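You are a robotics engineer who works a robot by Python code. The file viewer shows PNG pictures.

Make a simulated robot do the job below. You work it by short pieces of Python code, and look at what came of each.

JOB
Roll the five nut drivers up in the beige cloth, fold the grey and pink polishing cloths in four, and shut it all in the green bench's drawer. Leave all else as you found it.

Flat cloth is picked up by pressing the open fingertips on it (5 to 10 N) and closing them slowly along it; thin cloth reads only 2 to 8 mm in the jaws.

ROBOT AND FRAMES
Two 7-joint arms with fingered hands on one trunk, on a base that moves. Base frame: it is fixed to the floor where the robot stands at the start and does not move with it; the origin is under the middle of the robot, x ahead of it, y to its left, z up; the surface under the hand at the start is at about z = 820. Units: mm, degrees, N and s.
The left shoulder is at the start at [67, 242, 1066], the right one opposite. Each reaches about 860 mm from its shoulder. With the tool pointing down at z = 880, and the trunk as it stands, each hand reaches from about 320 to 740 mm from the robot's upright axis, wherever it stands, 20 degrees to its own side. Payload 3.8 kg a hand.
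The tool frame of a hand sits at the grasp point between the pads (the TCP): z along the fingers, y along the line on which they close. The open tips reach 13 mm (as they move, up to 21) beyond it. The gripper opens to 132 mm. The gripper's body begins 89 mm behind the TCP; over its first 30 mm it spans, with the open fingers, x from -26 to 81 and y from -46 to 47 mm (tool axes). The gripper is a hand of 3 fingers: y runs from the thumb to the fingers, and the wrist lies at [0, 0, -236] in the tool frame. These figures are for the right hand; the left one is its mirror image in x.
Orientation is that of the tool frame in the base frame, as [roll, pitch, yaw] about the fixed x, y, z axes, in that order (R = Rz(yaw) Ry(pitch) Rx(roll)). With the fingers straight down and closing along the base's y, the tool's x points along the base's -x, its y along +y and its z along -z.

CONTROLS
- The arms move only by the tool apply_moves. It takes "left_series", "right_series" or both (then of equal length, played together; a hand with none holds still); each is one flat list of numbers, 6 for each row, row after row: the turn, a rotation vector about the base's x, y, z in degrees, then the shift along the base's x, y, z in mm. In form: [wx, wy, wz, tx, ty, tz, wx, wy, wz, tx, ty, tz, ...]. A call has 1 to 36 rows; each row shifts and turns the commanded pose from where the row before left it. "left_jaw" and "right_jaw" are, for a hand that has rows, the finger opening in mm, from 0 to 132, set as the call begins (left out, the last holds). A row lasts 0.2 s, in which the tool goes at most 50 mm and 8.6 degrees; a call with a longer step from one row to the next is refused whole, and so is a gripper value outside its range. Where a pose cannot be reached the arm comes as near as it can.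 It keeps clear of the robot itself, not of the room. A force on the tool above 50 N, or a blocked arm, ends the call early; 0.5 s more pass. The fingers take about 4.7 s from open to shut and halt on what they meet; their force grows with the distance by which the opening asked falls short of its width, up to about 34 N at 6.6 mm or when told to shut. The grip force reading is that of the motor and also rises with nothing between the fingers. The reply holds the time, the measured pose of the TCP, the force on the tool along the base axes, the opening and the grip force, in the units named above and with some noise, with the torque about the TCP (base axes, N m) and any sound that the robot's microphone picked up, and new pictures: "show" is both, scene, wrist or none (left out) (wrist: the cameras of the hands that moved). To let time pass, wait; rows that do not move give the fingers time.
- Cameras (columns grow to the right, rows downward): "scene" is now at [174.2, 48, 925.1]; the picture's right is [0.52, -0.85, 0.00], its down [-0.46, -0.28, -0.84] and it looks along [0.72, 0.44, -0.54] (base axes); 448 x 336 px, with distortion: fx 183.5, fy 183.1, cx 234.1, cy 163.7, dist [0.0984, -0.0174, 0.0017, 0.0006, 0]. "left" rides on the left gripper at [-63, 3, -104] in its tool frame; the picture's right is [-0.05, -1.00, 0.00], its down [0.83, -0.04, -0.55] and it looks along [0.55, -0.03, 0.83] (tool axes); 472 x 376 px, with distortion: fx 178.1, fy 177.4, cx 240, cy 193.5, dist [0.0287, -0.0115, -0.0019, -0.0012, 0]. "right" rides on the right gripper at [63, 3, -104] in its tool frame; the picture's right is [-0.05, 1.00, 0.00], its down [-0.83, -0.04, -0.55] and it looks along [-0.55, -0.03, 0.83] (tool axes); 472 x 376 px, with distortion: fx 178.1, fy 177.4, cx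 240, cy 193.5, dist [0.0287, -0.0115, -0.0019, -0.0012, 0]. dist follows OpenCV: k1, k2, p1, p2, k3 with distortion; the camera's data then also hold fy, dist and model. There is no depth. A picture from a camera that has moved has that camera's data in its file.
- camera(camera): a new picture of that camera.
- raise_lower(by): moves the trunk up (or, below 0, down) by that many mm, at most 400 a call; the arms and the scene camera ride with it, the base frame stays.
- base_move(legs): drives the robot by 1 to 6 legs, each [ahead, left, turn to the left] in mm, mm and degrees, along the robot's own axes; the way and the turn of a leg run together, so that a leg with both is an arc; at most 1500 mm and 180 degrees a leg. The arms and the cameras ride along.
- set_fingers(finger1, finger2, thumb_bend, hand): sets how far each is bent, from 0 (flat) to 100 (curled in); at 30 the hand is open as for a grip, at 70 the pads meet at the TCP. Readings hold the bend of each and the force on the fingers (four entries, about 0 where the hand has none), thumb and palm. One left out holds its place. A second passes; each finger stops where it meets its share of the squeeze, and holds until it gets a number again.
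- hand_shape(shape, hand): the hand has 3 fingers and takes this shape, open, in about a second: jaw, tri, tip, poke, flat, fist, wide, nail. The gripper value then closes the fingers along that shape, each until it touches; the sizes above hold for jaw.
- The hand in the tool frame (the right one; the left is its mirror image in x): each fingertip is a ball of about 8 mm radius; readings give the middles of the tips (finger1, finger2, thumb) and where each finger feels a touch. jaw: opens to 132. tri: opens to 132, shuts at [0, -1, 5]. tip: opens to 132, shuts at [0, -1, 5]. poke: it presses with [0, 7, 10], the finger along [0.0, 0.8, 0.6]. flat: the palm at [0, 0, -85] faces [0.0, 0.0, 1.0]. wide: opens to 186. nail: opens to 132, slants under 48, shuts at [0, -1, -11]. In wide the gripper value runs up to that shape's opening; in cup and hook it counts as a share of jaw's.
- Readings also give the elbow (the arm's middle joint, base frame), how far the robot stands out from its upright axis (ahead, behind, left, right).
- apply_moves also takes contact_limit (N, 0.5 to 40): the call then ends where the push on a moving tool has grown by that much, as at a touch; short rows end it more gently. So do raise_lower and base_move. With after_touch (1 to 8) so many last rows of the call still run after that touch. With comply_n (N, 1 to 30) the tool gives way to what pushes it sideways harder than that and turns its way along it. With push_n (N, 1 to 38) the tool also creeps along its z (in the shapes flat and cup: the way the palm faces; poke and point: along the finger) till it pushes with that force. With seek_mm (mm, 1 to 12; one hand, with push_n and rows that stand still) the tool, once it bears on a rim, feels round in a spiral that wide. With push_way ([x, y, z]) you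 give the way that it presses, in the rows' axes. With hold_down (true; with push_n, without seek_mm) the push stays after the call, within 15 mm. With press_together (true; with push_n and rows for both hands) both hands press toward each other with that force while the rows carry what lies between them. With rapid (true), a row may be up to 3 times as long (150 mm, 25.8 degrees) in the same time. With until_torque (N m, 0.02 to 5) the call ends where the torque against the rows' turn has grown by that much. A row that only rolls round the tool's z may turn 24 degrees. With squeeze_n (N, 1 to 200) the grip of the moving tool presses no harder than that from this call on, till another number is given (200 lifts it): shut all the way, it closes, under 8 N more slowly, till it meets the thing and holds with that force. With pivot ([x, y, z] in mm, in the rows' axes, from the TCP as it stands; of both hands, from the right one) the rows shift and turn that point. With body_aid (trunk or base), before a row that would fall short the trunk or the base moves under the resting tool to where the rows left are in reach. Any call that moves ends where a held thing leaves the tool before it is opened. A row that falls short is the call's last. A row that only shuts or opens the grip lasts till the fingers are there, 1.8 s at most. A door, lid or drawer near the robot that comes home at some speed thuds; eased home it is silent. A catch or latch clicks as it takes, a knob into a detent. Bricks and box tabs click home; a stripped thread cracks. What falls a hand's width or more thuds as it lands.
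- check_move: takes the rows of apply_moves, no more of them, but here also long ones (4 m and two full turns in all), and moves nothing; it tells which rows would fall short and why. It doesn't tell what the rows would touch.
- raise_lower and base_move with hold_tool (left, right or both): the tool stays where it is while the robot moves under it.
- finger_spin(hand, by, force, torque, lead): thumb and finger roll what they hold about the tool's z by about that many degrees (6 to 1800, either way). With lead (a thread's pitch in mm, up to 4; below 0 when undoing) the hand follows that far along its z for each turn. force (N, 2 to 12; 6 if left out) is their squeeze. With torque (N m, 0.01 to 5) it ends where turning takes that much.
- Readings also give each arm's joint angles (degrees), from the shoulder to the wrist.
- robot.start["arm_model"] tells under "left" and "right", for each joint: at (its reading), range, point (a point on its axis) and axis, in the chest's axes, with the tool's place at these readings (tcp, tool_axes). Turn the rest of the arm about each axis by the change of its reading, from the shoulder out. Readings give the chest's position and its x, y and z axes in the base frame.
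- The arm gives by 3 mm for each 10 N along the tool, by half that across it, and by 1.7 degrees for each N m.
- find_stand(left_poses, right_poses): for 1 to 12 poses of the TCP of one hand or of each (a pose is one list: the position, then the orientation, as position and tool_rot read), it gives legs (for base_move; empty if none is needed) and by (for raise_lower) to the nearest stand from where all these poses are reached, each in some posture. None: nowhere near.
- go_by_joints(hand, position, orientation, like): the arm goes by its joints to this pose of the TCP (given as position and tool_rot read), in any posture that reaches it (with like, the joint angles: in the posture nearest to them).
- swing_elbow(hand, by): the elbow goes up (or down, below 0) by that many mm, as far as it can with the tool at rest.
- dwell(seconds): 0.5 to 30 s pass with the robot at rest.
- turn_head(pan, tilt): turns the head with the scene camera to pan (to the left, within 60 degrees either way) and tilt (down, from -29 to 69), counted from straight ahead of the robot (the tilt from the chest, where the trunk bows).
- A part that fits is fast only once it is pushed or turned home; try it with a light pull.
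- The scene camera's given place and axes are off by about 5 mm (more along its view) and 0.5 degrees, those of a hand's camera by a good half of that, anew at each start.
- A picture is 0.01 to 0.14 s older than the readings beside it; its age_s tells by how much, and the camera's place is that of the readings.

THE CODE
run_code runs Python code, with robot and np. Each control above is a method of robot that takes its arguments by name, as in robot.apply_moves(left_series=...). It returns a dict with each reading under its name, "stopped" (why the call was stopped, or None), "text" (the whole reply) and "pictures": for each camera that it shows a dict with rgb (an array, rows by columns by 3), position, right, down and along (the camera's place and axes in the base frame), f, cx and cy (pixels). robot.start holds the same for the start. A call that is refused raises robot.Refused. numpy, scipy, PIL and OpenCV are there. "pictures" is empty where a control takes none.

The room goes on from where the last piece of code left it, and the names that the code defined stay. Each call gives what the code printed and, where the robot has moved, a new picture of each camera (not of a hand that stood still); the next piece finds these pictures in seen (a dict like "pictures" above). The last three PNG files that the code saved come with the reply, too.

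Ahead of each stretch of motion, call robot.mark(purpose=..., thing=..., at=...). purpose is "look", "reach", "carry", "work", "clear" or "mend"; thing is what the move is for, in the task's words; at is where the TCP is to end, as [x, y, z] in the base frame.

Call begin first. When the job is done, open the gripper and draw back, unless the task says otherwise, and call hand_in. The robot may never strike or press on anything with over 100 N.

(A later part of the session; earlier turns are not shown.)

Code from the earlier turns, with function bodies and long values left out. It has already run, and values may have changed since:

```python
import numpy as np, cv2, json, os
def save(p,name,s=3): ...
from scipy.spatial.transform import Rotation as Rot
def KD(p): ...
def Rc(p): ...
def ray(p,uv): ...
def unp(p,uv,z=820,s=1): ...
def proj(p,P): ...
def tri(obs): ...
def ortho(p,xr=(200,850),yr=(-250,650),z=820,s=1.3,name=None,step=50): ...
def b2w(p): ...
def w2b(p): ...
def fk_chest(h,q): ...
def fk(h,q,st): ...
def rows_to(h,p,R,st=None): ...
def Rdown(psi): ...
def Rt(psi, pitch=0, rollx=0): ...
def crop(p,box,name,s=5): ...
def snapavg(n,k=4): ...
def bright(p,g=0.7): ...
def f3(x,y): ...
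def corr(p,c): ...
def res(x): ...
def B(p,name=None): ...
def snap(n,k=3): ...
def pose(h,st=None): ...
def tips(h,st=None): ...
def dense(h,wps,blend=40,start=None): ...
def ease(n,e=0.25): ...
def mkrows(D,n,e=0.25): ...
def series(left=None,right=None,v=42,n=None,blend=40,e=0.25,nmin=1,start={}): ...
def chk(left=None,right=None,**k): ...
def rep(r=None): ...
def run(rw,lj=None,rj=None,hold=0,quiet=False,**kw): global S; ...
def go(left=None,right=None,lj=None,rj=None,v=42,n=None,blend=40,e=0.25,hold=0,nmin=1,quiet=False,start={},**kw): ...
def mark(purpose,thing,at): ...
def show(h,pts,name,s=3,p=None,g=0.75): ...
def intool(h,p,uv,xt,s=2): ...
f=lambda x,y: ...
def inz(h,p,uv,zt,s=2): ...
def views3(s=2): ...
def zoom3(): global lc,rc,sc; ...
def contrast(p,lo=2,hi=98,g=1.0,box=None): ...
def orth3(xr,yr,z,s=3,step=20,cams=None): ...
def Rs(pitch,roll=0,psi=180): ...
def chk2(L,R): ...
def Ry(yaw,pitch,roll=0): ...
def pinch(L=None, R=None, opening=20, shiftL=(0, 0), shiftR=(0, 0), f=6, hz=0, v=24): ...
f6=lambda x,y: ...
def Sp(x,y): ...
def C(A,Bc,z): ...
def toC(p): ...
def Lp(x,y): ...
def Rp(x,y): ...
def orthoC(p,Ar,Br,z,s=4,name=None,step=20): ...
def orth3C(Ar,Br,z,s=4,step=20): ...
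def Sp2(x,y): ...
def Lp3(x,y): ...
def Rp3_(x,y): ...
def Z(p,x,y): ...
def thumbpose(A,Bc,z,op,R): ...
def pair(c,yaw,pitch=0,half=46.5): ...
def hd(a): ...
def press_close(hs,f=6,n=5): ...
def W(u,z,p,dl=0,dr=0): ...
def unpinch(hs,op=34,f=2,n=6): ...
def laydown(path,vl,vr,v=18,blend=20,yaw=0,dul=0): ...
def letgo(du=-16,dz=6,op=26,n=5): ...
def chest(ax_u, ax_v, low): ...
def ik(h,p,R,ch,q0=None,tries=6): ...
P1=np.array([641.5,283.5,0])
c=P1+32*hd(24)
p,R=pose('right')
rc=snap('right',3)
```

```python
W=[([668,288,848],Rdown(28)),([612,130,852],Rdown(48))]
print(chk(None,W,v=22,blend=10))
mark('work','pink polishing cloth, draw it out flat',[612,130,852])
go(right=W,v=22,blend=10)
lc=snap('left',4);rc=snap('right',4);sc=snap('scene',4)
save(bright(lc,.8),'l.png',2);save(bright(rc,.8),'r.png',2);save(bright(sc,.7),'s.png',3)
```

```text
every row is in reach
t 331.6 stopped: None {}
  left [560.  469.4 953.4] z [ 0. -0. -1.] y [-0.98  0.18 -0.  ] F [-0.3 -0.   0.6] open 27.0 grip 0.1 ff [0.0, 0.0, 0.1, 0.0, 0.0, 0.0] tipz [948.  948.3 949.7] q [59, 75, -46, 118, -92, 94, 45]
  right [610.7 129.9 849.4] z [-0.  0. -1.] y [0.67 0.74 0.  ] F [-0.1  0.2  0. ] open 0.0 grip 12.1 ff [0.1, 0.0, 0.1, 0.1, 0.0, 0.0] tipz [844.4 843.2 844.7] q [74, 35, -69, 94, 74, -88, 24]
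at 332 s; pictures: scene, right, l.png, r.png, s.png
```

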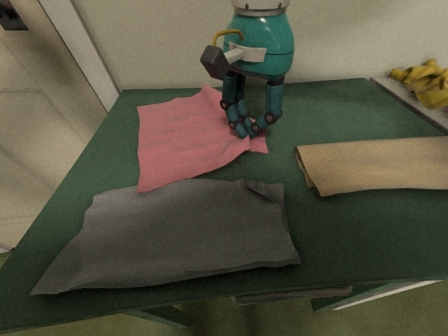

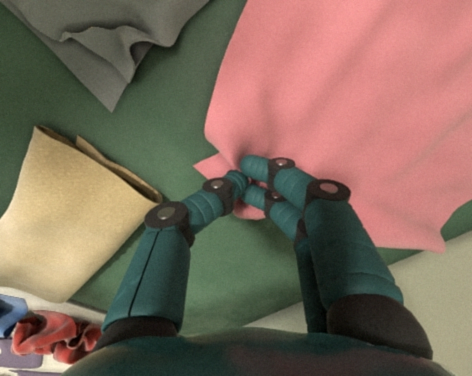

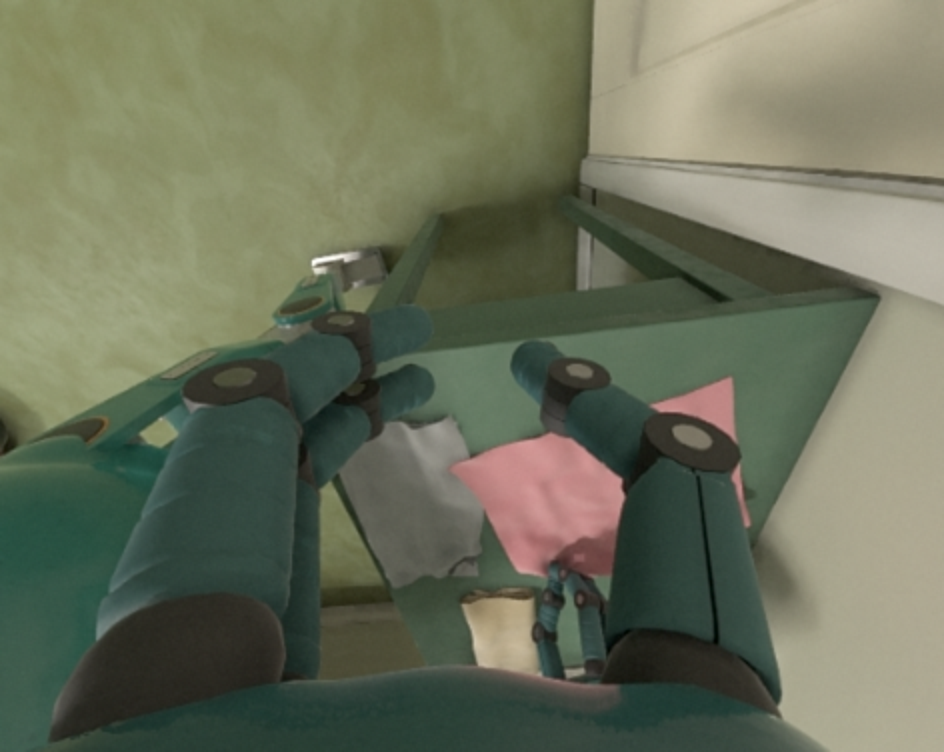

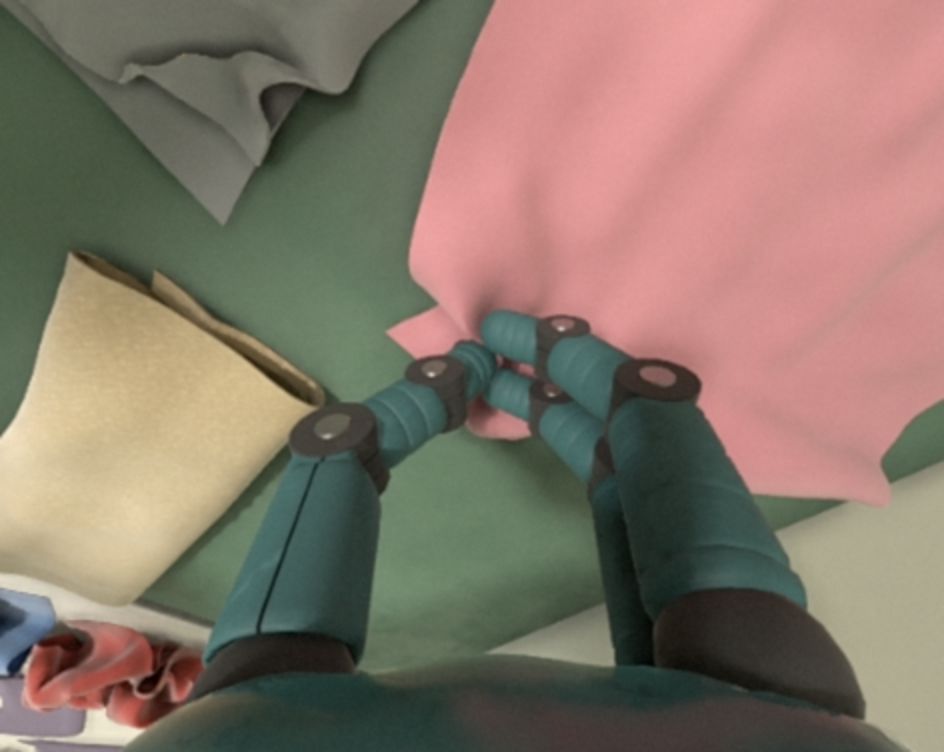

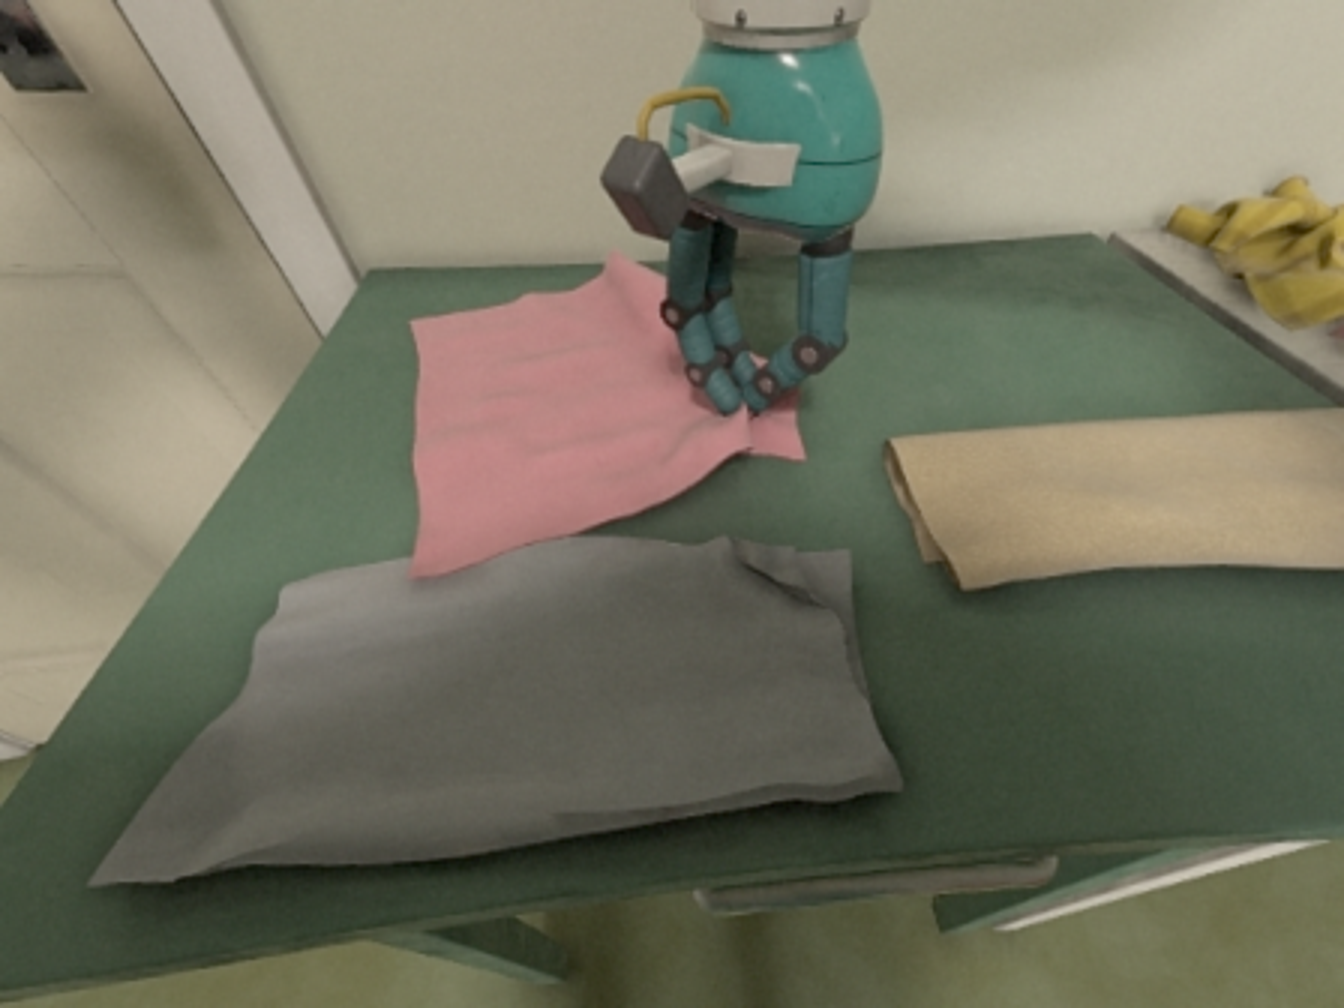

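```python
orth3((480,860),(20,420),819,s=2.4,step=20)
```

```text
at 332 s; pictures: o_l.png, o_r.png, o_s.png
```

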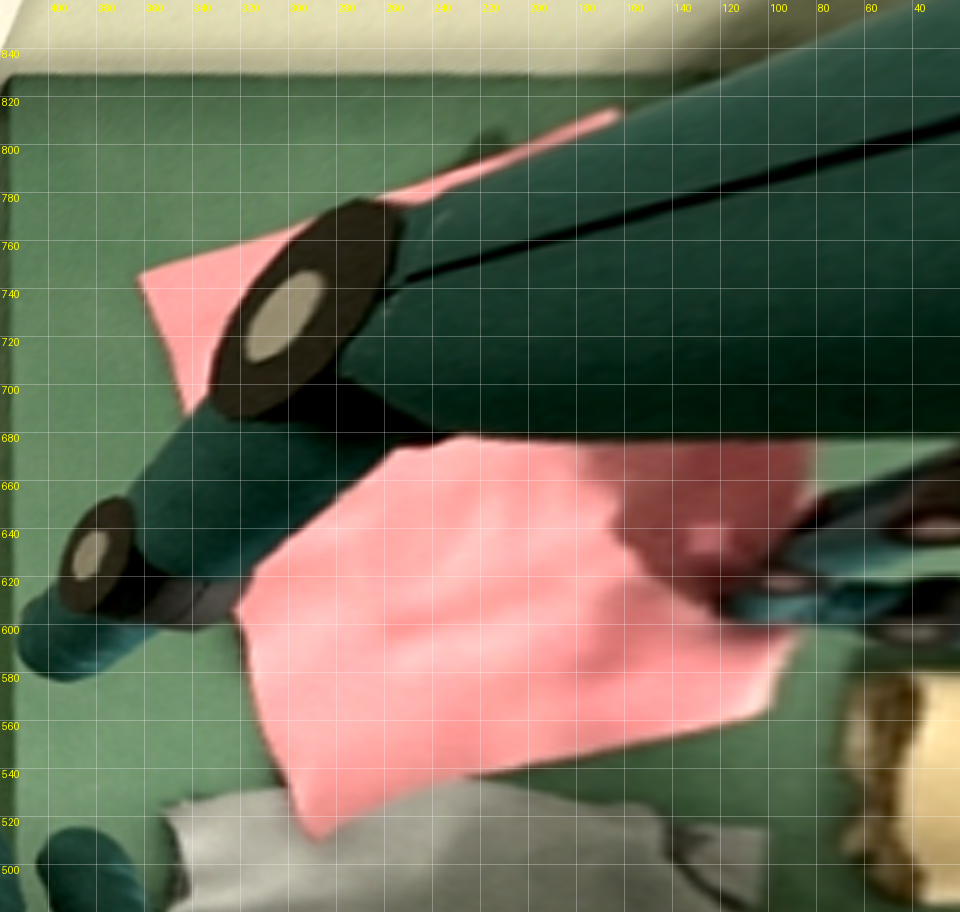

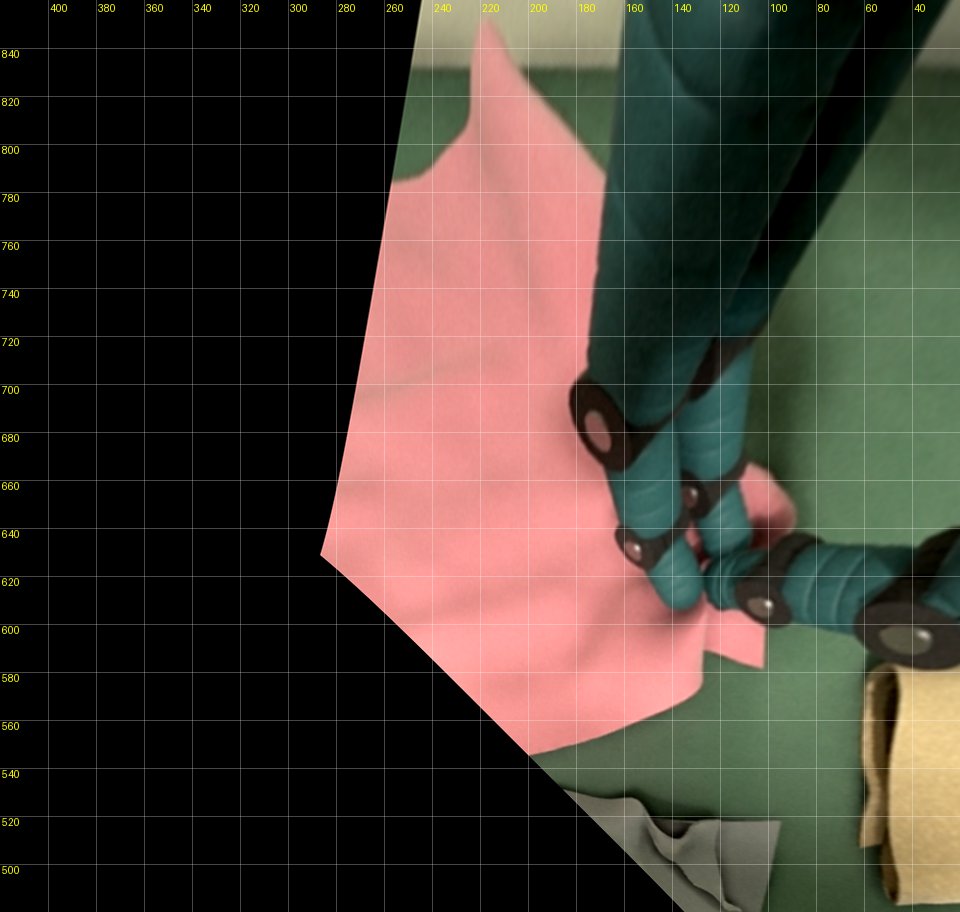

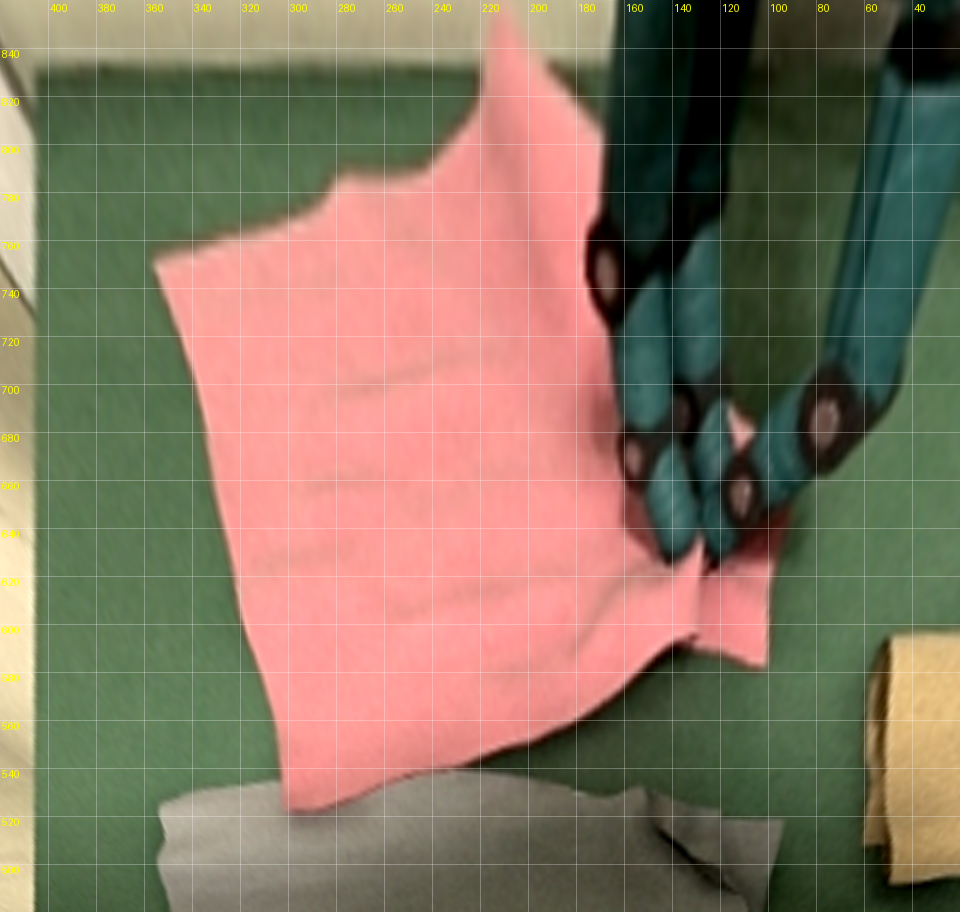

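```python
c=np.array([665,210,0.]); yaw=14
b=hd(90+yaw)
pl=c+88*b; pr=c-88*b
def RR(yaw,pitch,flip): 
    return Ry(yaw,pitch)@(Rot.from_euler('z',180,degrees=True).as_matrix() if flip else np.eye(3))
for flip in (1,0):
    L=[];Rr=[]
    p0,R0=pose('right')
    L+= [([560,440,940],Rdown(175)),(pl+[0,0,900],Ry(yaw,0)),(pl+[0,0,834],Ry(yaw,0)),([690,303,975],Ry(0,0)),([660,303,930],Ry(0,8)),([560,303,845],Ry(0,20))]
    Rr+=[([612,130,900],Rdown(48 if flip else 120)),(pr+[0,0,900],RR(yaw,0,flip)),(pr+[0,0,832],RR(yaw,0,flip)),([690,127,975],RR(0,0,flip)),([660,127,930],RR(0,8,flip)),([560,127,845],RR(0,20,flip))]
    print(flip,chk2(L,Rr))
```

```text
1 ['every row is in reach', 'left fingertips at the last pose, as now bent (base frame): [[429.0, 458.0, 835.0], [436.0, 435.0, 835.0], [471.0, 459.0, 851.0]]']
0 ['every row is in reach', 'left fingertips at the last pose, as now bent (base frame): [[429.0, 458.0, 835.0], [436.0, 435.0, 835.0], [471.0, 459.0, 851.0]]']
at 332 s; pictures: scene
```

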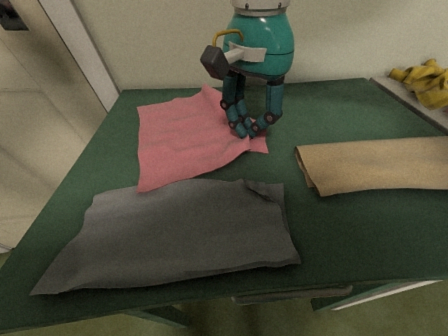

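```python
mark('clear','pink polishing cloth, let the corner go',[610,128,852])
go(right=[([610,128,852],Rdown(48))],rj=32,n=5,e=0.05,quiet=True)
mark('reach','pink polishing cloth, ends of its middle line',[pr[0],pr[1],890])
Lw=[([600,380,935],Ry(4,0)),(pl+[0,0,892],Ry(yaw,0))]
Rw=[([618,120,885],Rdown(60)),([660,112,905],Rdown(130)),(pr+[0,0,890],Ry(yaw,0))]
print(chk(Lw,Rw,v=40,blend=25))
go(left=Lw,right=Rw,lj=32,rj=32,v=40,blend=25)
lc=snap('left',4);rc=snap('right',4);sc=snap('scene',4)
orth3((480,860),(20,420),819,s=2.4,step=20)
```

```text
every row is in reach
t 338.2 stopped: None {}
  left [643.9 295.5 895.3] z [ 0.01  0.   -1.  ] y [-0.97 -0.24 -0.01] F [-0.5  0.   0.5] open 31.9 grip 0.0 ff [0.0, 0.1, 0.1, 0.0, 0.1, 0.1] tipz [890.3 889.5 892.1] q [71, 40, -58, 93, -106, 96, 77]
  right [686.2 125.4 890.1] z [ 0.01 -0.   -1.  ] y [-0.97 -0.24 -0.01] F [-0.3  0.1 -0.1] open 31.6 grip 0.1 ff [0.1, 0.0, 0.0, 0.1, 0.0, 0.0] tipz [884.8 885.2 886.9] q [84, 33, -72, 76, 83, -86, -134]
at 338 s; pictures: scene, right, left, o_l.png, o_r.png, o_s.png
```

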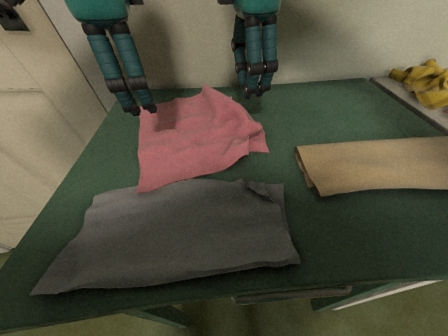

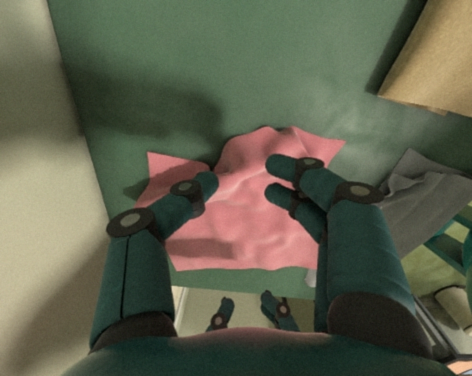

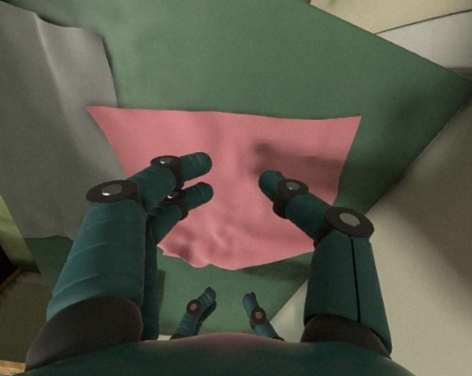

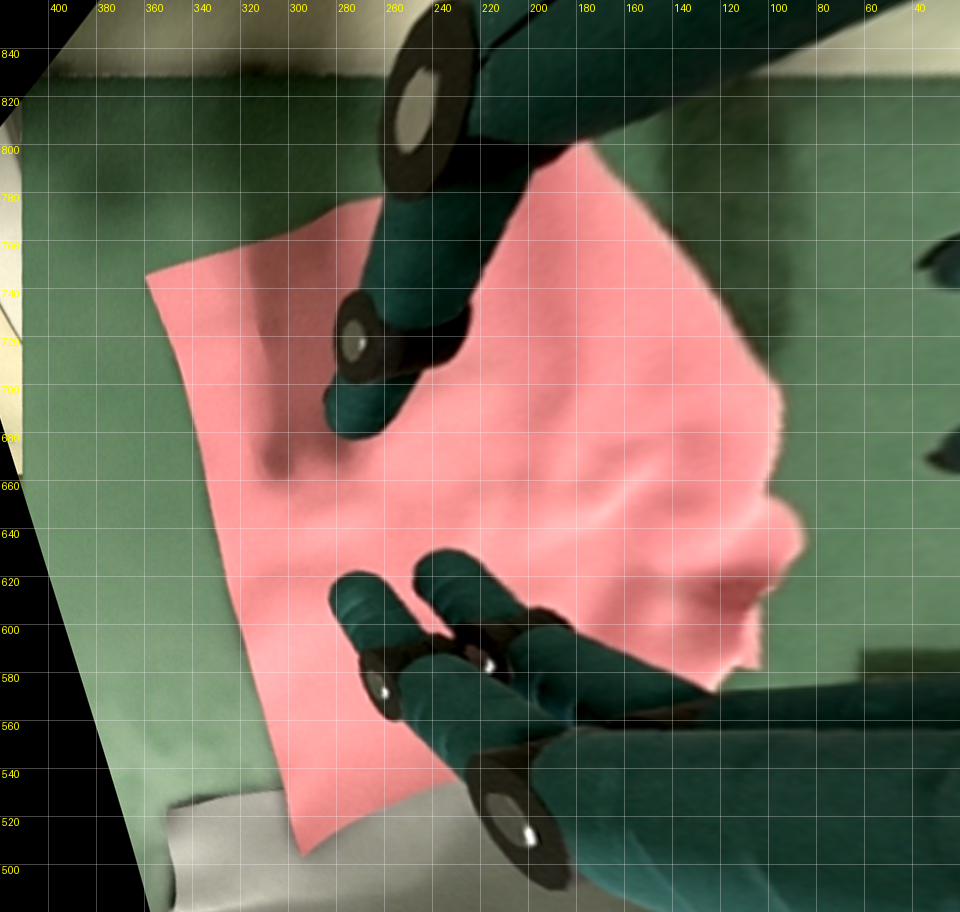

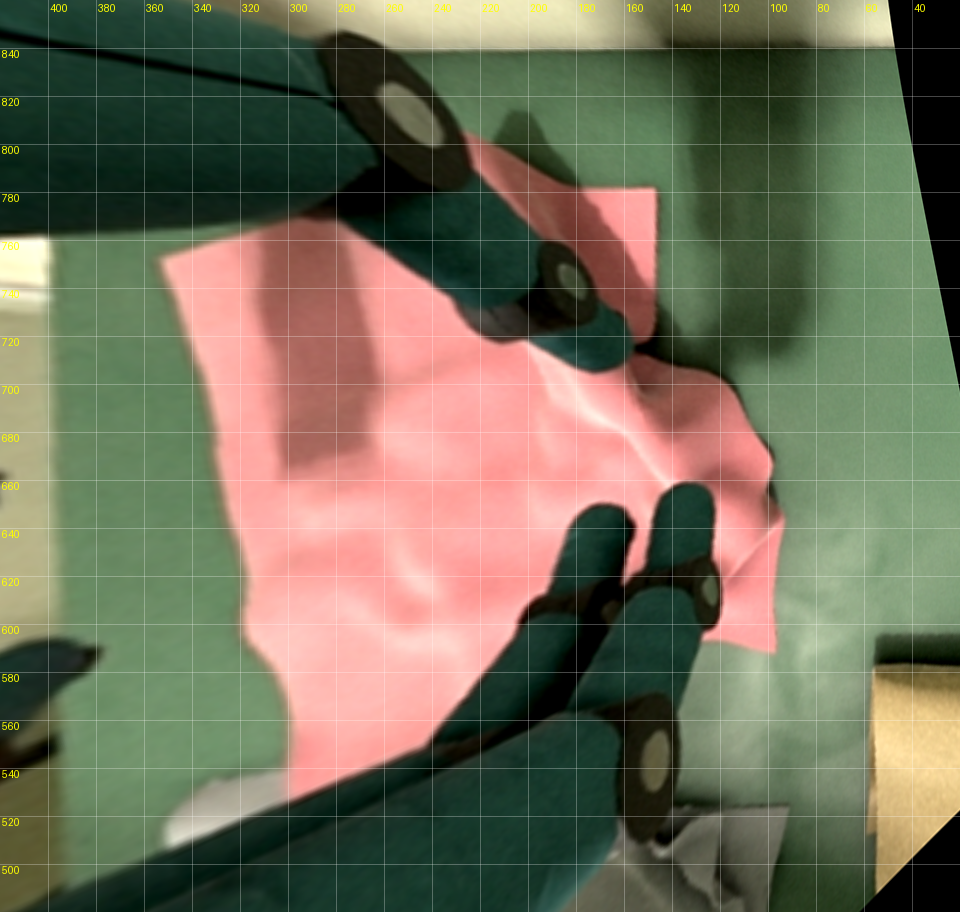

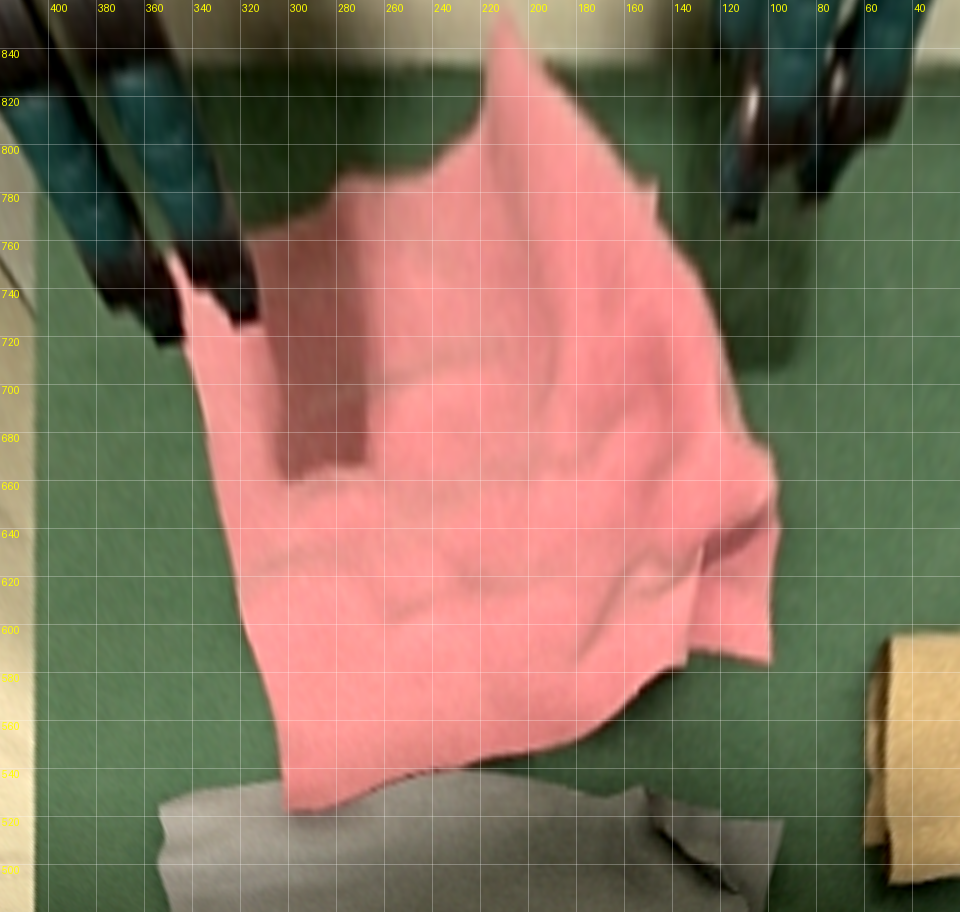

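```python
crop(contrast(rc,g=1.1),(110,100,370,300),'r.png',5);crop(contrast(lc,g=1.1),(70,90,380,290),'l.png',4);crop(contrast(sc,g=1.0),(120,70,290,200),'s.png',8)
```

```text
at 338 s; pictures: r.png, l.png, s.png
```

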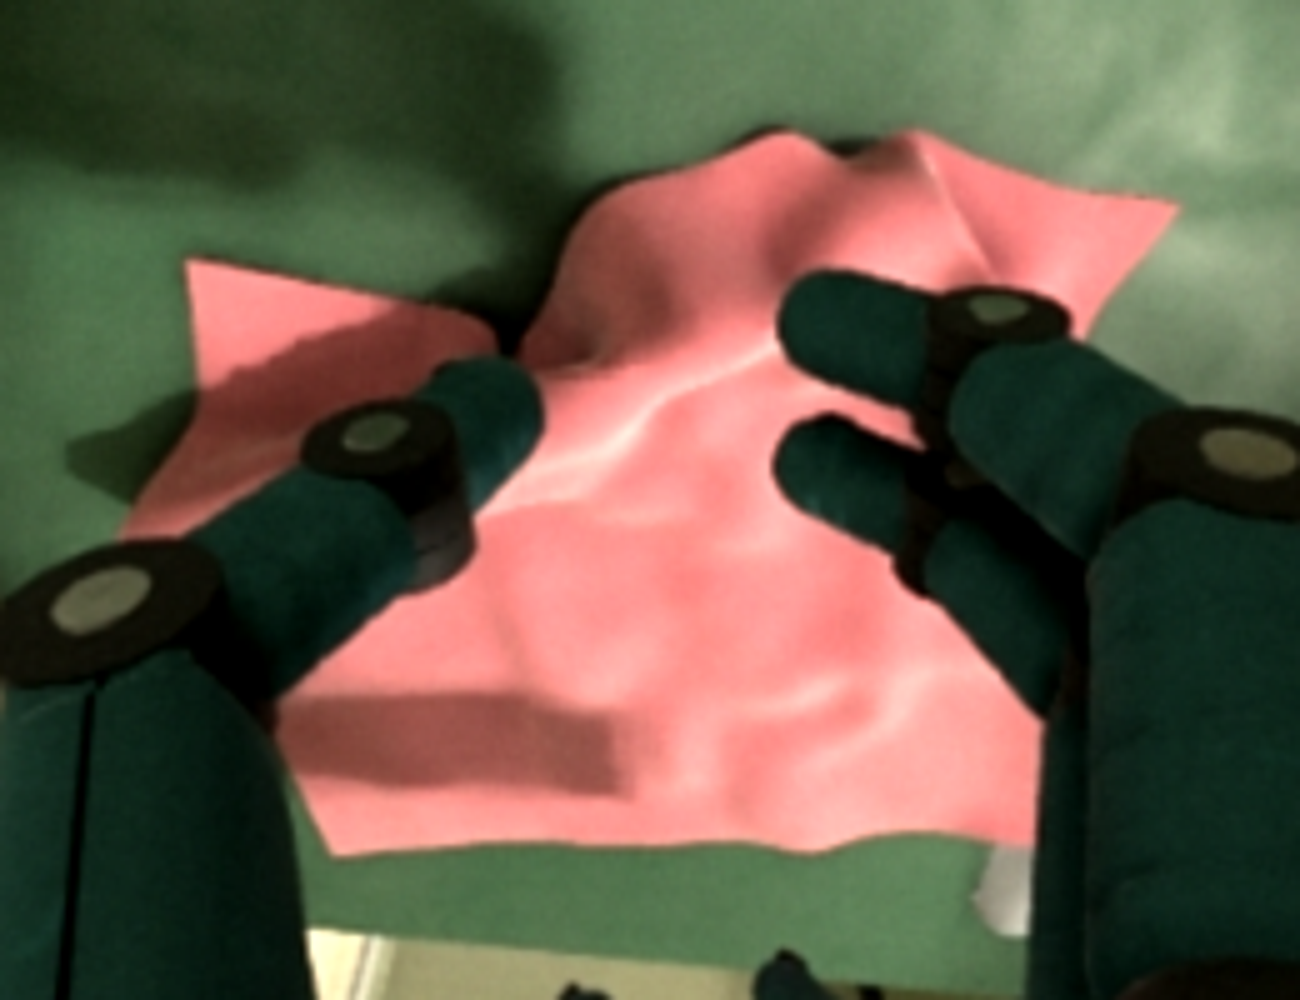

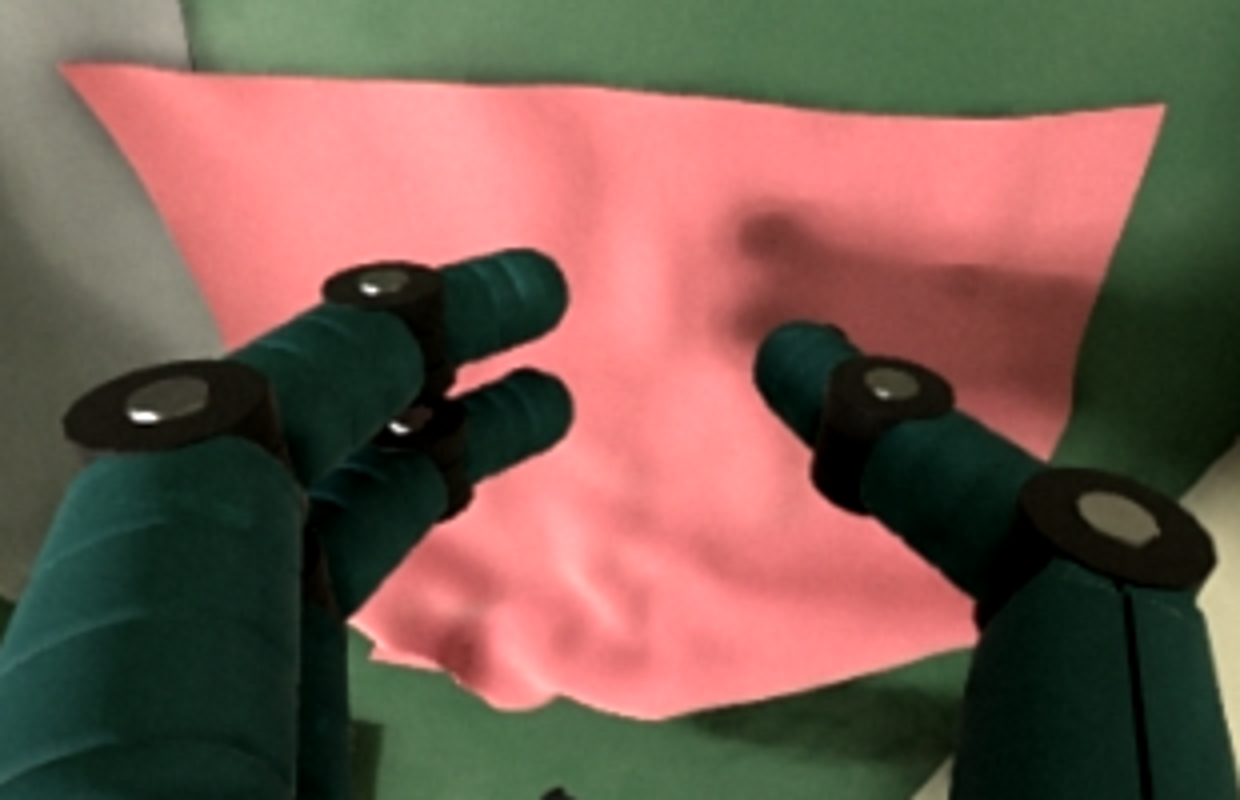

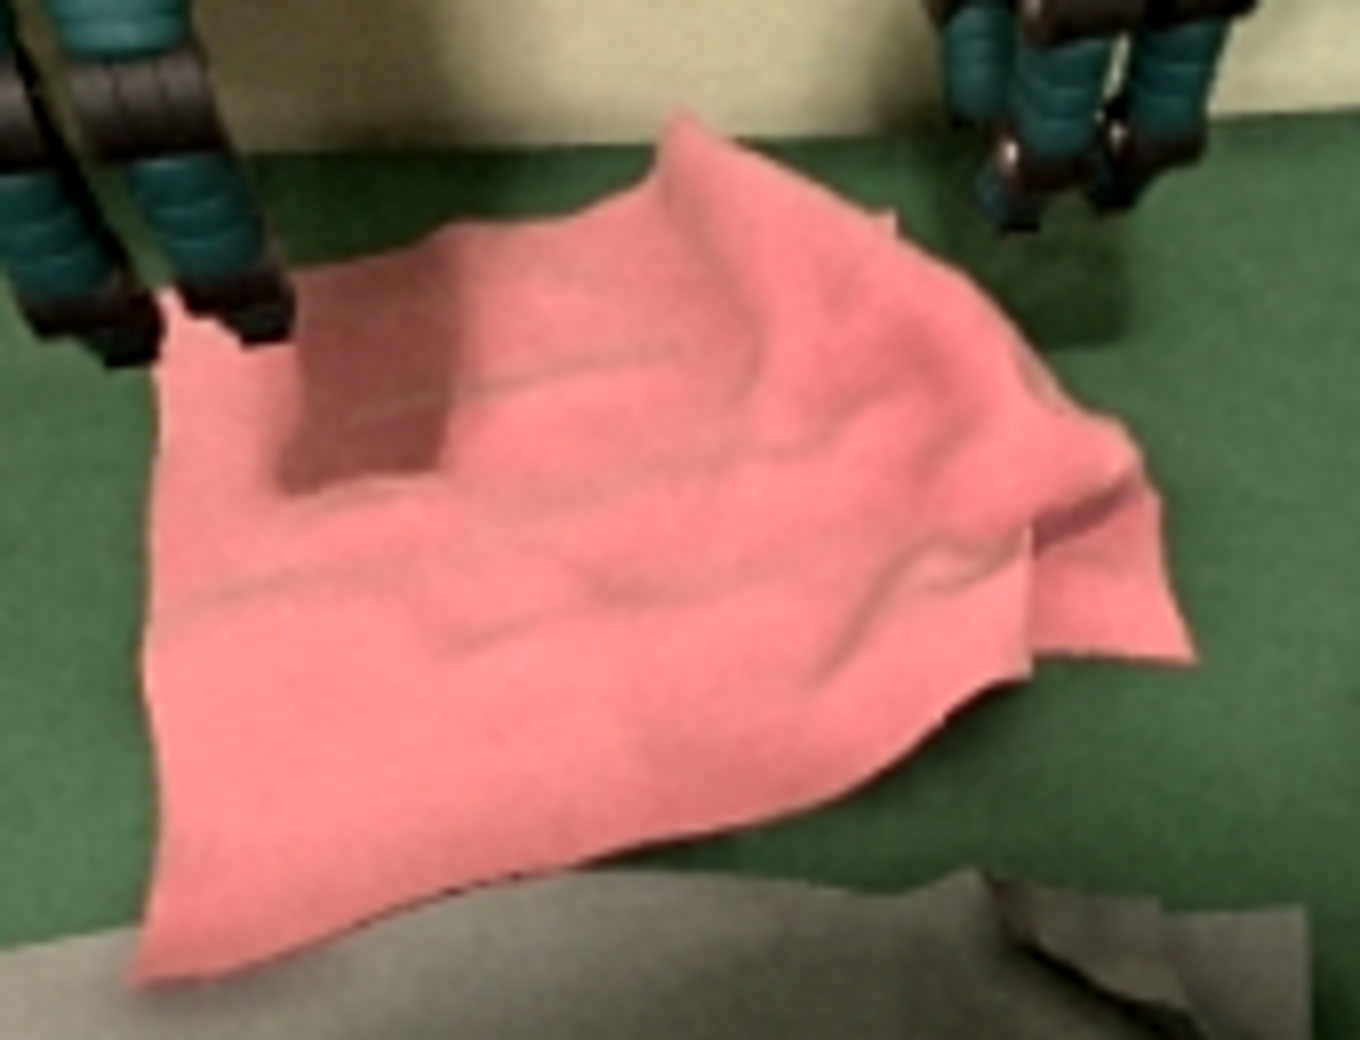

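```python
def px(box,s,xy): return np.array([box[0]+(xy[0]+.5)/s-.5,box[1]+(xy[1]+.5)/s-.5])
bl=(70,90); bs=(120,70); br=(110,100)
P4l=px(bl,4,(58,64));P3l=px(bl,4,(1166,103));P4s=px(bs,8,(131,987));P3r=px(br,5,(330,857))
print(tri([(lc,P4l,1),(sc,P4s,1)]))
print(tri([(lc,P3l,1),(rc,P3r,1)]))
for z in (818.5,822,826,830): print(z,unp(lc,P4l,z),unp(sc,P4s,z),unp(lc,P3l,z))
```

```text
(array([512.56, 296.8 , 830.2 ]), [np.float64(2.176402435377397), np.float64(2.176402435377318)])
(array([752.25, 360.74, 813.07]), [np.float64(2.7277898256302966), np.float64(2.7277898256302326)])
818.5 [[503.24 294.46 818.5 ]] [[522.02 301.34 818.5 ]] [[745.4  360.13 818.5 ]]
822 [[505.64 295.69 822.  ]] [[519.51 299.41 822.  ]] [[743.06 360.07 822.  ]]
826 [[508.39 297.09 826.  ]] [[516.63 297.2  826.  ]] [[740.39 360.   826.  ]]
830 [[511.13 298.49 830.  ]] [[513.76 294.99 830.  ]] [[737.73 359.93 830.  ]]
at 338 s; pictures: none, as the robot has not moved
```

```python
yaw=15
pl=np.array([626,328.5,0])-30*hd(90+yaw)
mark('reach','pink polishing cloth, middle of its left edge',[pl[0],pl[1],834])
go(left=[(pl+[0,0,860],Ry(yaw,0)),(pl+[0,0,838],Ry(yaw,0))],lj=32,v=22,blend=10,quiet=True)
run({'left':np.zeros((4,6))},push_n=6)
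l0=snap('left',3);s0=snap('scene',3)
mark('work','pink polishing cloth, pinch',[pl[0],pl[1],833])
run({'left':np.zeros((8,6))},lj=0,push_n=6,squeeze_n=12)
p,R=pose('left'); print(((tips('left')-p)@R).round(1))
lc=snap('left',4);rc=snap('right',4);sc=snap('scene',4)
orth3((480,860),(20,420),819,s=2.4,step=20)
```

```text
t 340.6 stopped: None {}
  left [634.5 299.3 832.6] z [-0. -0. -1.] y [-0.97 -0.26  0.  ] F [-1.1  0.9  7.2] open 32.5 grip 0.0 ff [0.1, 0.0, 0.0, 0.0, 0.0, 0.1] tipz [827.9 827.1 829.1] q [65, 39, -61, 92, -111, 91, 77]
  right [685.8 125.2 889.9] z [ 0.01 -0.   -1.  ] y [-0.97 -0.24 -0.01] F [-0.3 -0.1 -0.1] open 31.6 grip 0.0 ff [0.0, 0.0, 0.0, 0.0, 0.1, 0.2] tipz [884.6 885.  886.6] q [84, 33, -72, 76, 83, -86, -134]
t 344.8 stopped: None {}
  left [634.9 299.  833. ] z [ 0. -0. -1.] y [-0.97 -0.26 -0.  ] F [-0.2 -0.8  5.4] open 0.0 grip 12.2 ff [0.0, 0.0, 0.1, 0.0, 0.0, 0.0] tipz [827.1 827.7 828.4] q [65, 39, -61, 92, -111, 90, 77]
  right [685.9 125.2 890.5] z [ 0.01 -0.   -1.  ] y [-0.97 -0.24 -0.01] F [-0.3  0.3 -0.2] open 31.6 grip 0.0 ff [0.1, 0.0, 0.0, 0.0, 0.0, 0.0] tipz [885.2 885.6 887.3] q [84, 33, -72, 76, 83, -86, -134]
[[-11.9   4.3   5.9]
 [ 11.9   2.6   5.3]
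 [ -0.2  -8.    4.6]]
at 345 s; pictures: scene, left, o_l.png, o_r.png, o_s.png
```

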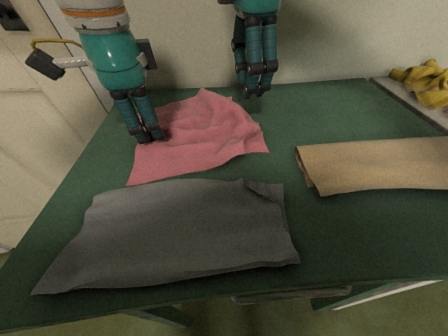

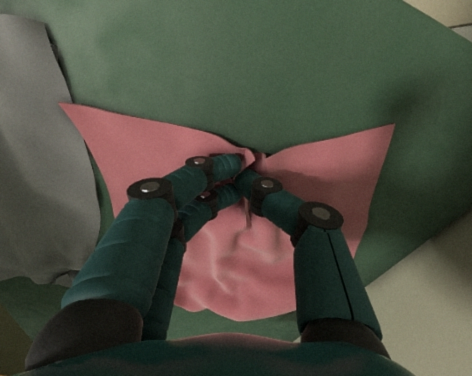

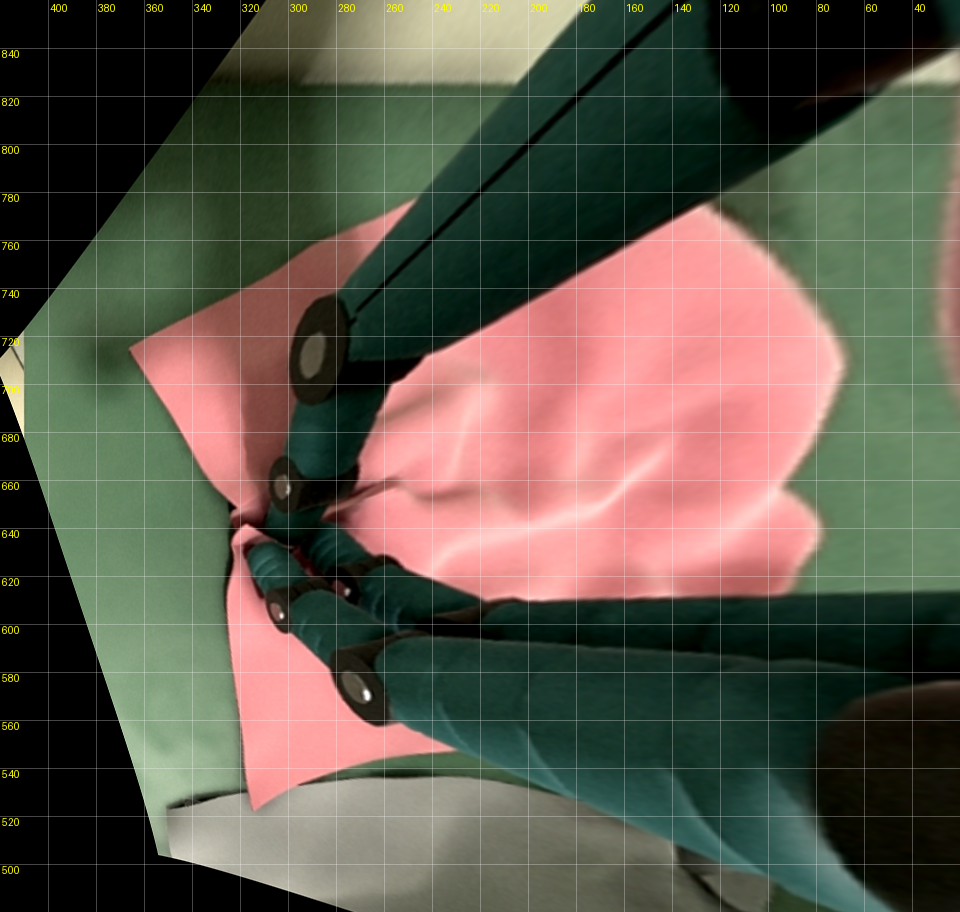

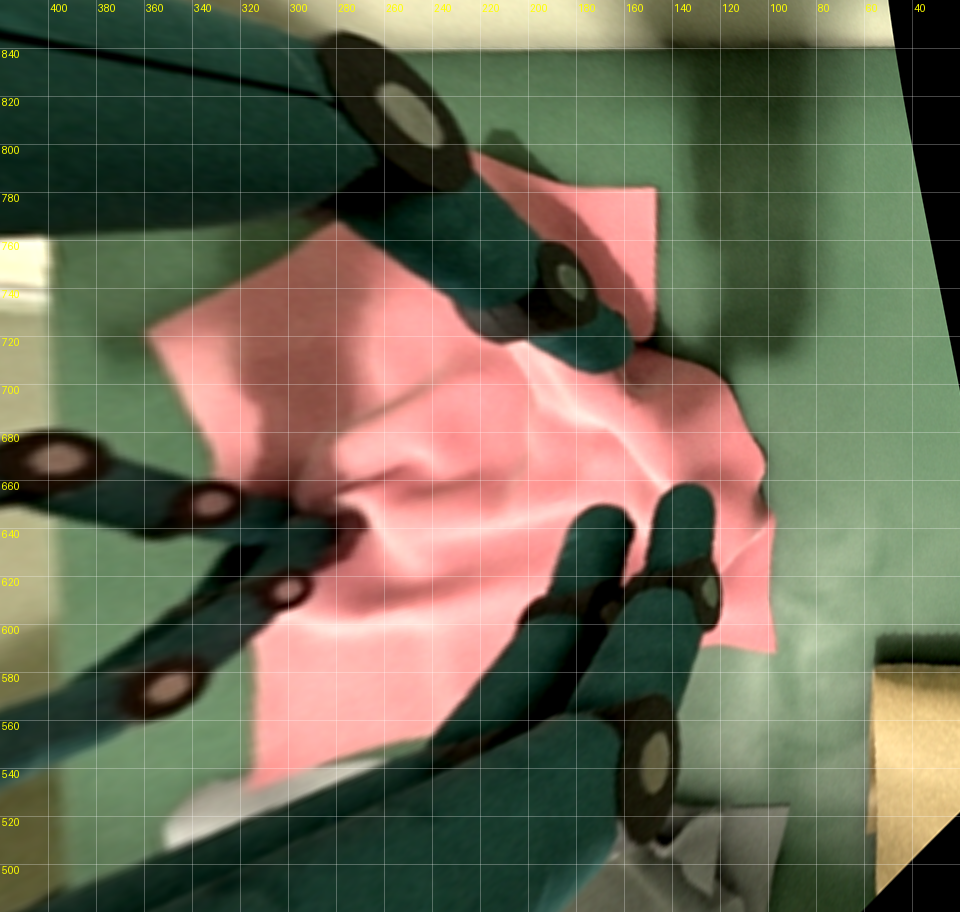

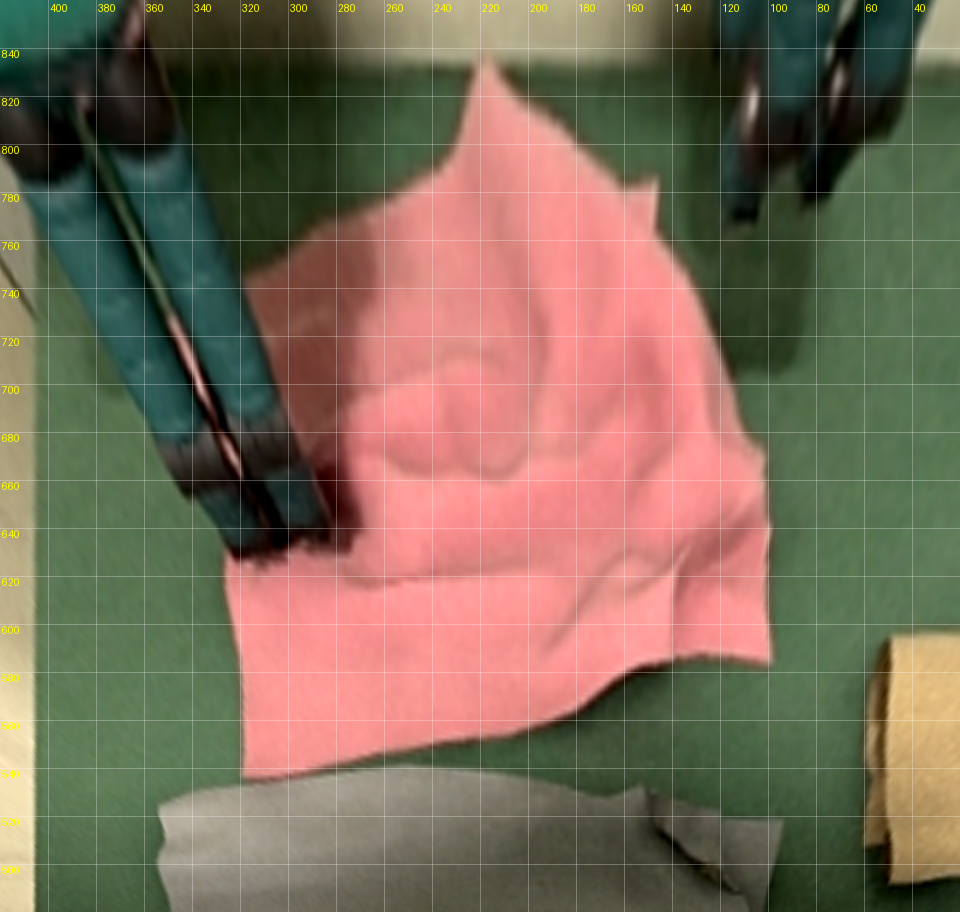

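```python
mark('work','pink polishing cloth, draw the wave out',[642,355,841])
W=[([635,303,840],Ry(14,0)),([642,355,841],Ry(5,0))]
print(chk(W,None,v=14,blend=4))
go(left=W,v=14,blend=4)
lc=snap('left',4);rc=snap('right',4);sc=snap('scene',4)
orth3((480,860),(20,440),819,s=2.4,step=20)
```

```text
every row is in reach
t 347.0 stopped: None {}
  left [641.6 355.5 837.6] z [-0.  0. -1.] y [-1.   -0.09  0.  ] F [-0.6 -0.1  0.8] open 0.0 grip 11.8 ff [0.1, 0.0, 0.0, 0.0, 0.1, 0.0] tipz [831.7 832.3 833. ] q [64, 47, -60, 94, -108, 89, 62]
  right [686.2 125.3 890.5] z [ 0.01 -0.   -1.  ] y [-0.97 -0.24 -0.01] F [ 0.1  0.2 -0.2] open 31.6 grip 0.1 ff [0.1, 0.1, 0.1, 0.0, 0.1, 0.0] tipz [885.2 885.6 887.3] q [84, 33, -72, 76, 83, -86, -134]
at 347 s; pictures: scene, left, o_l.png, o_r.png, o_s.png
```

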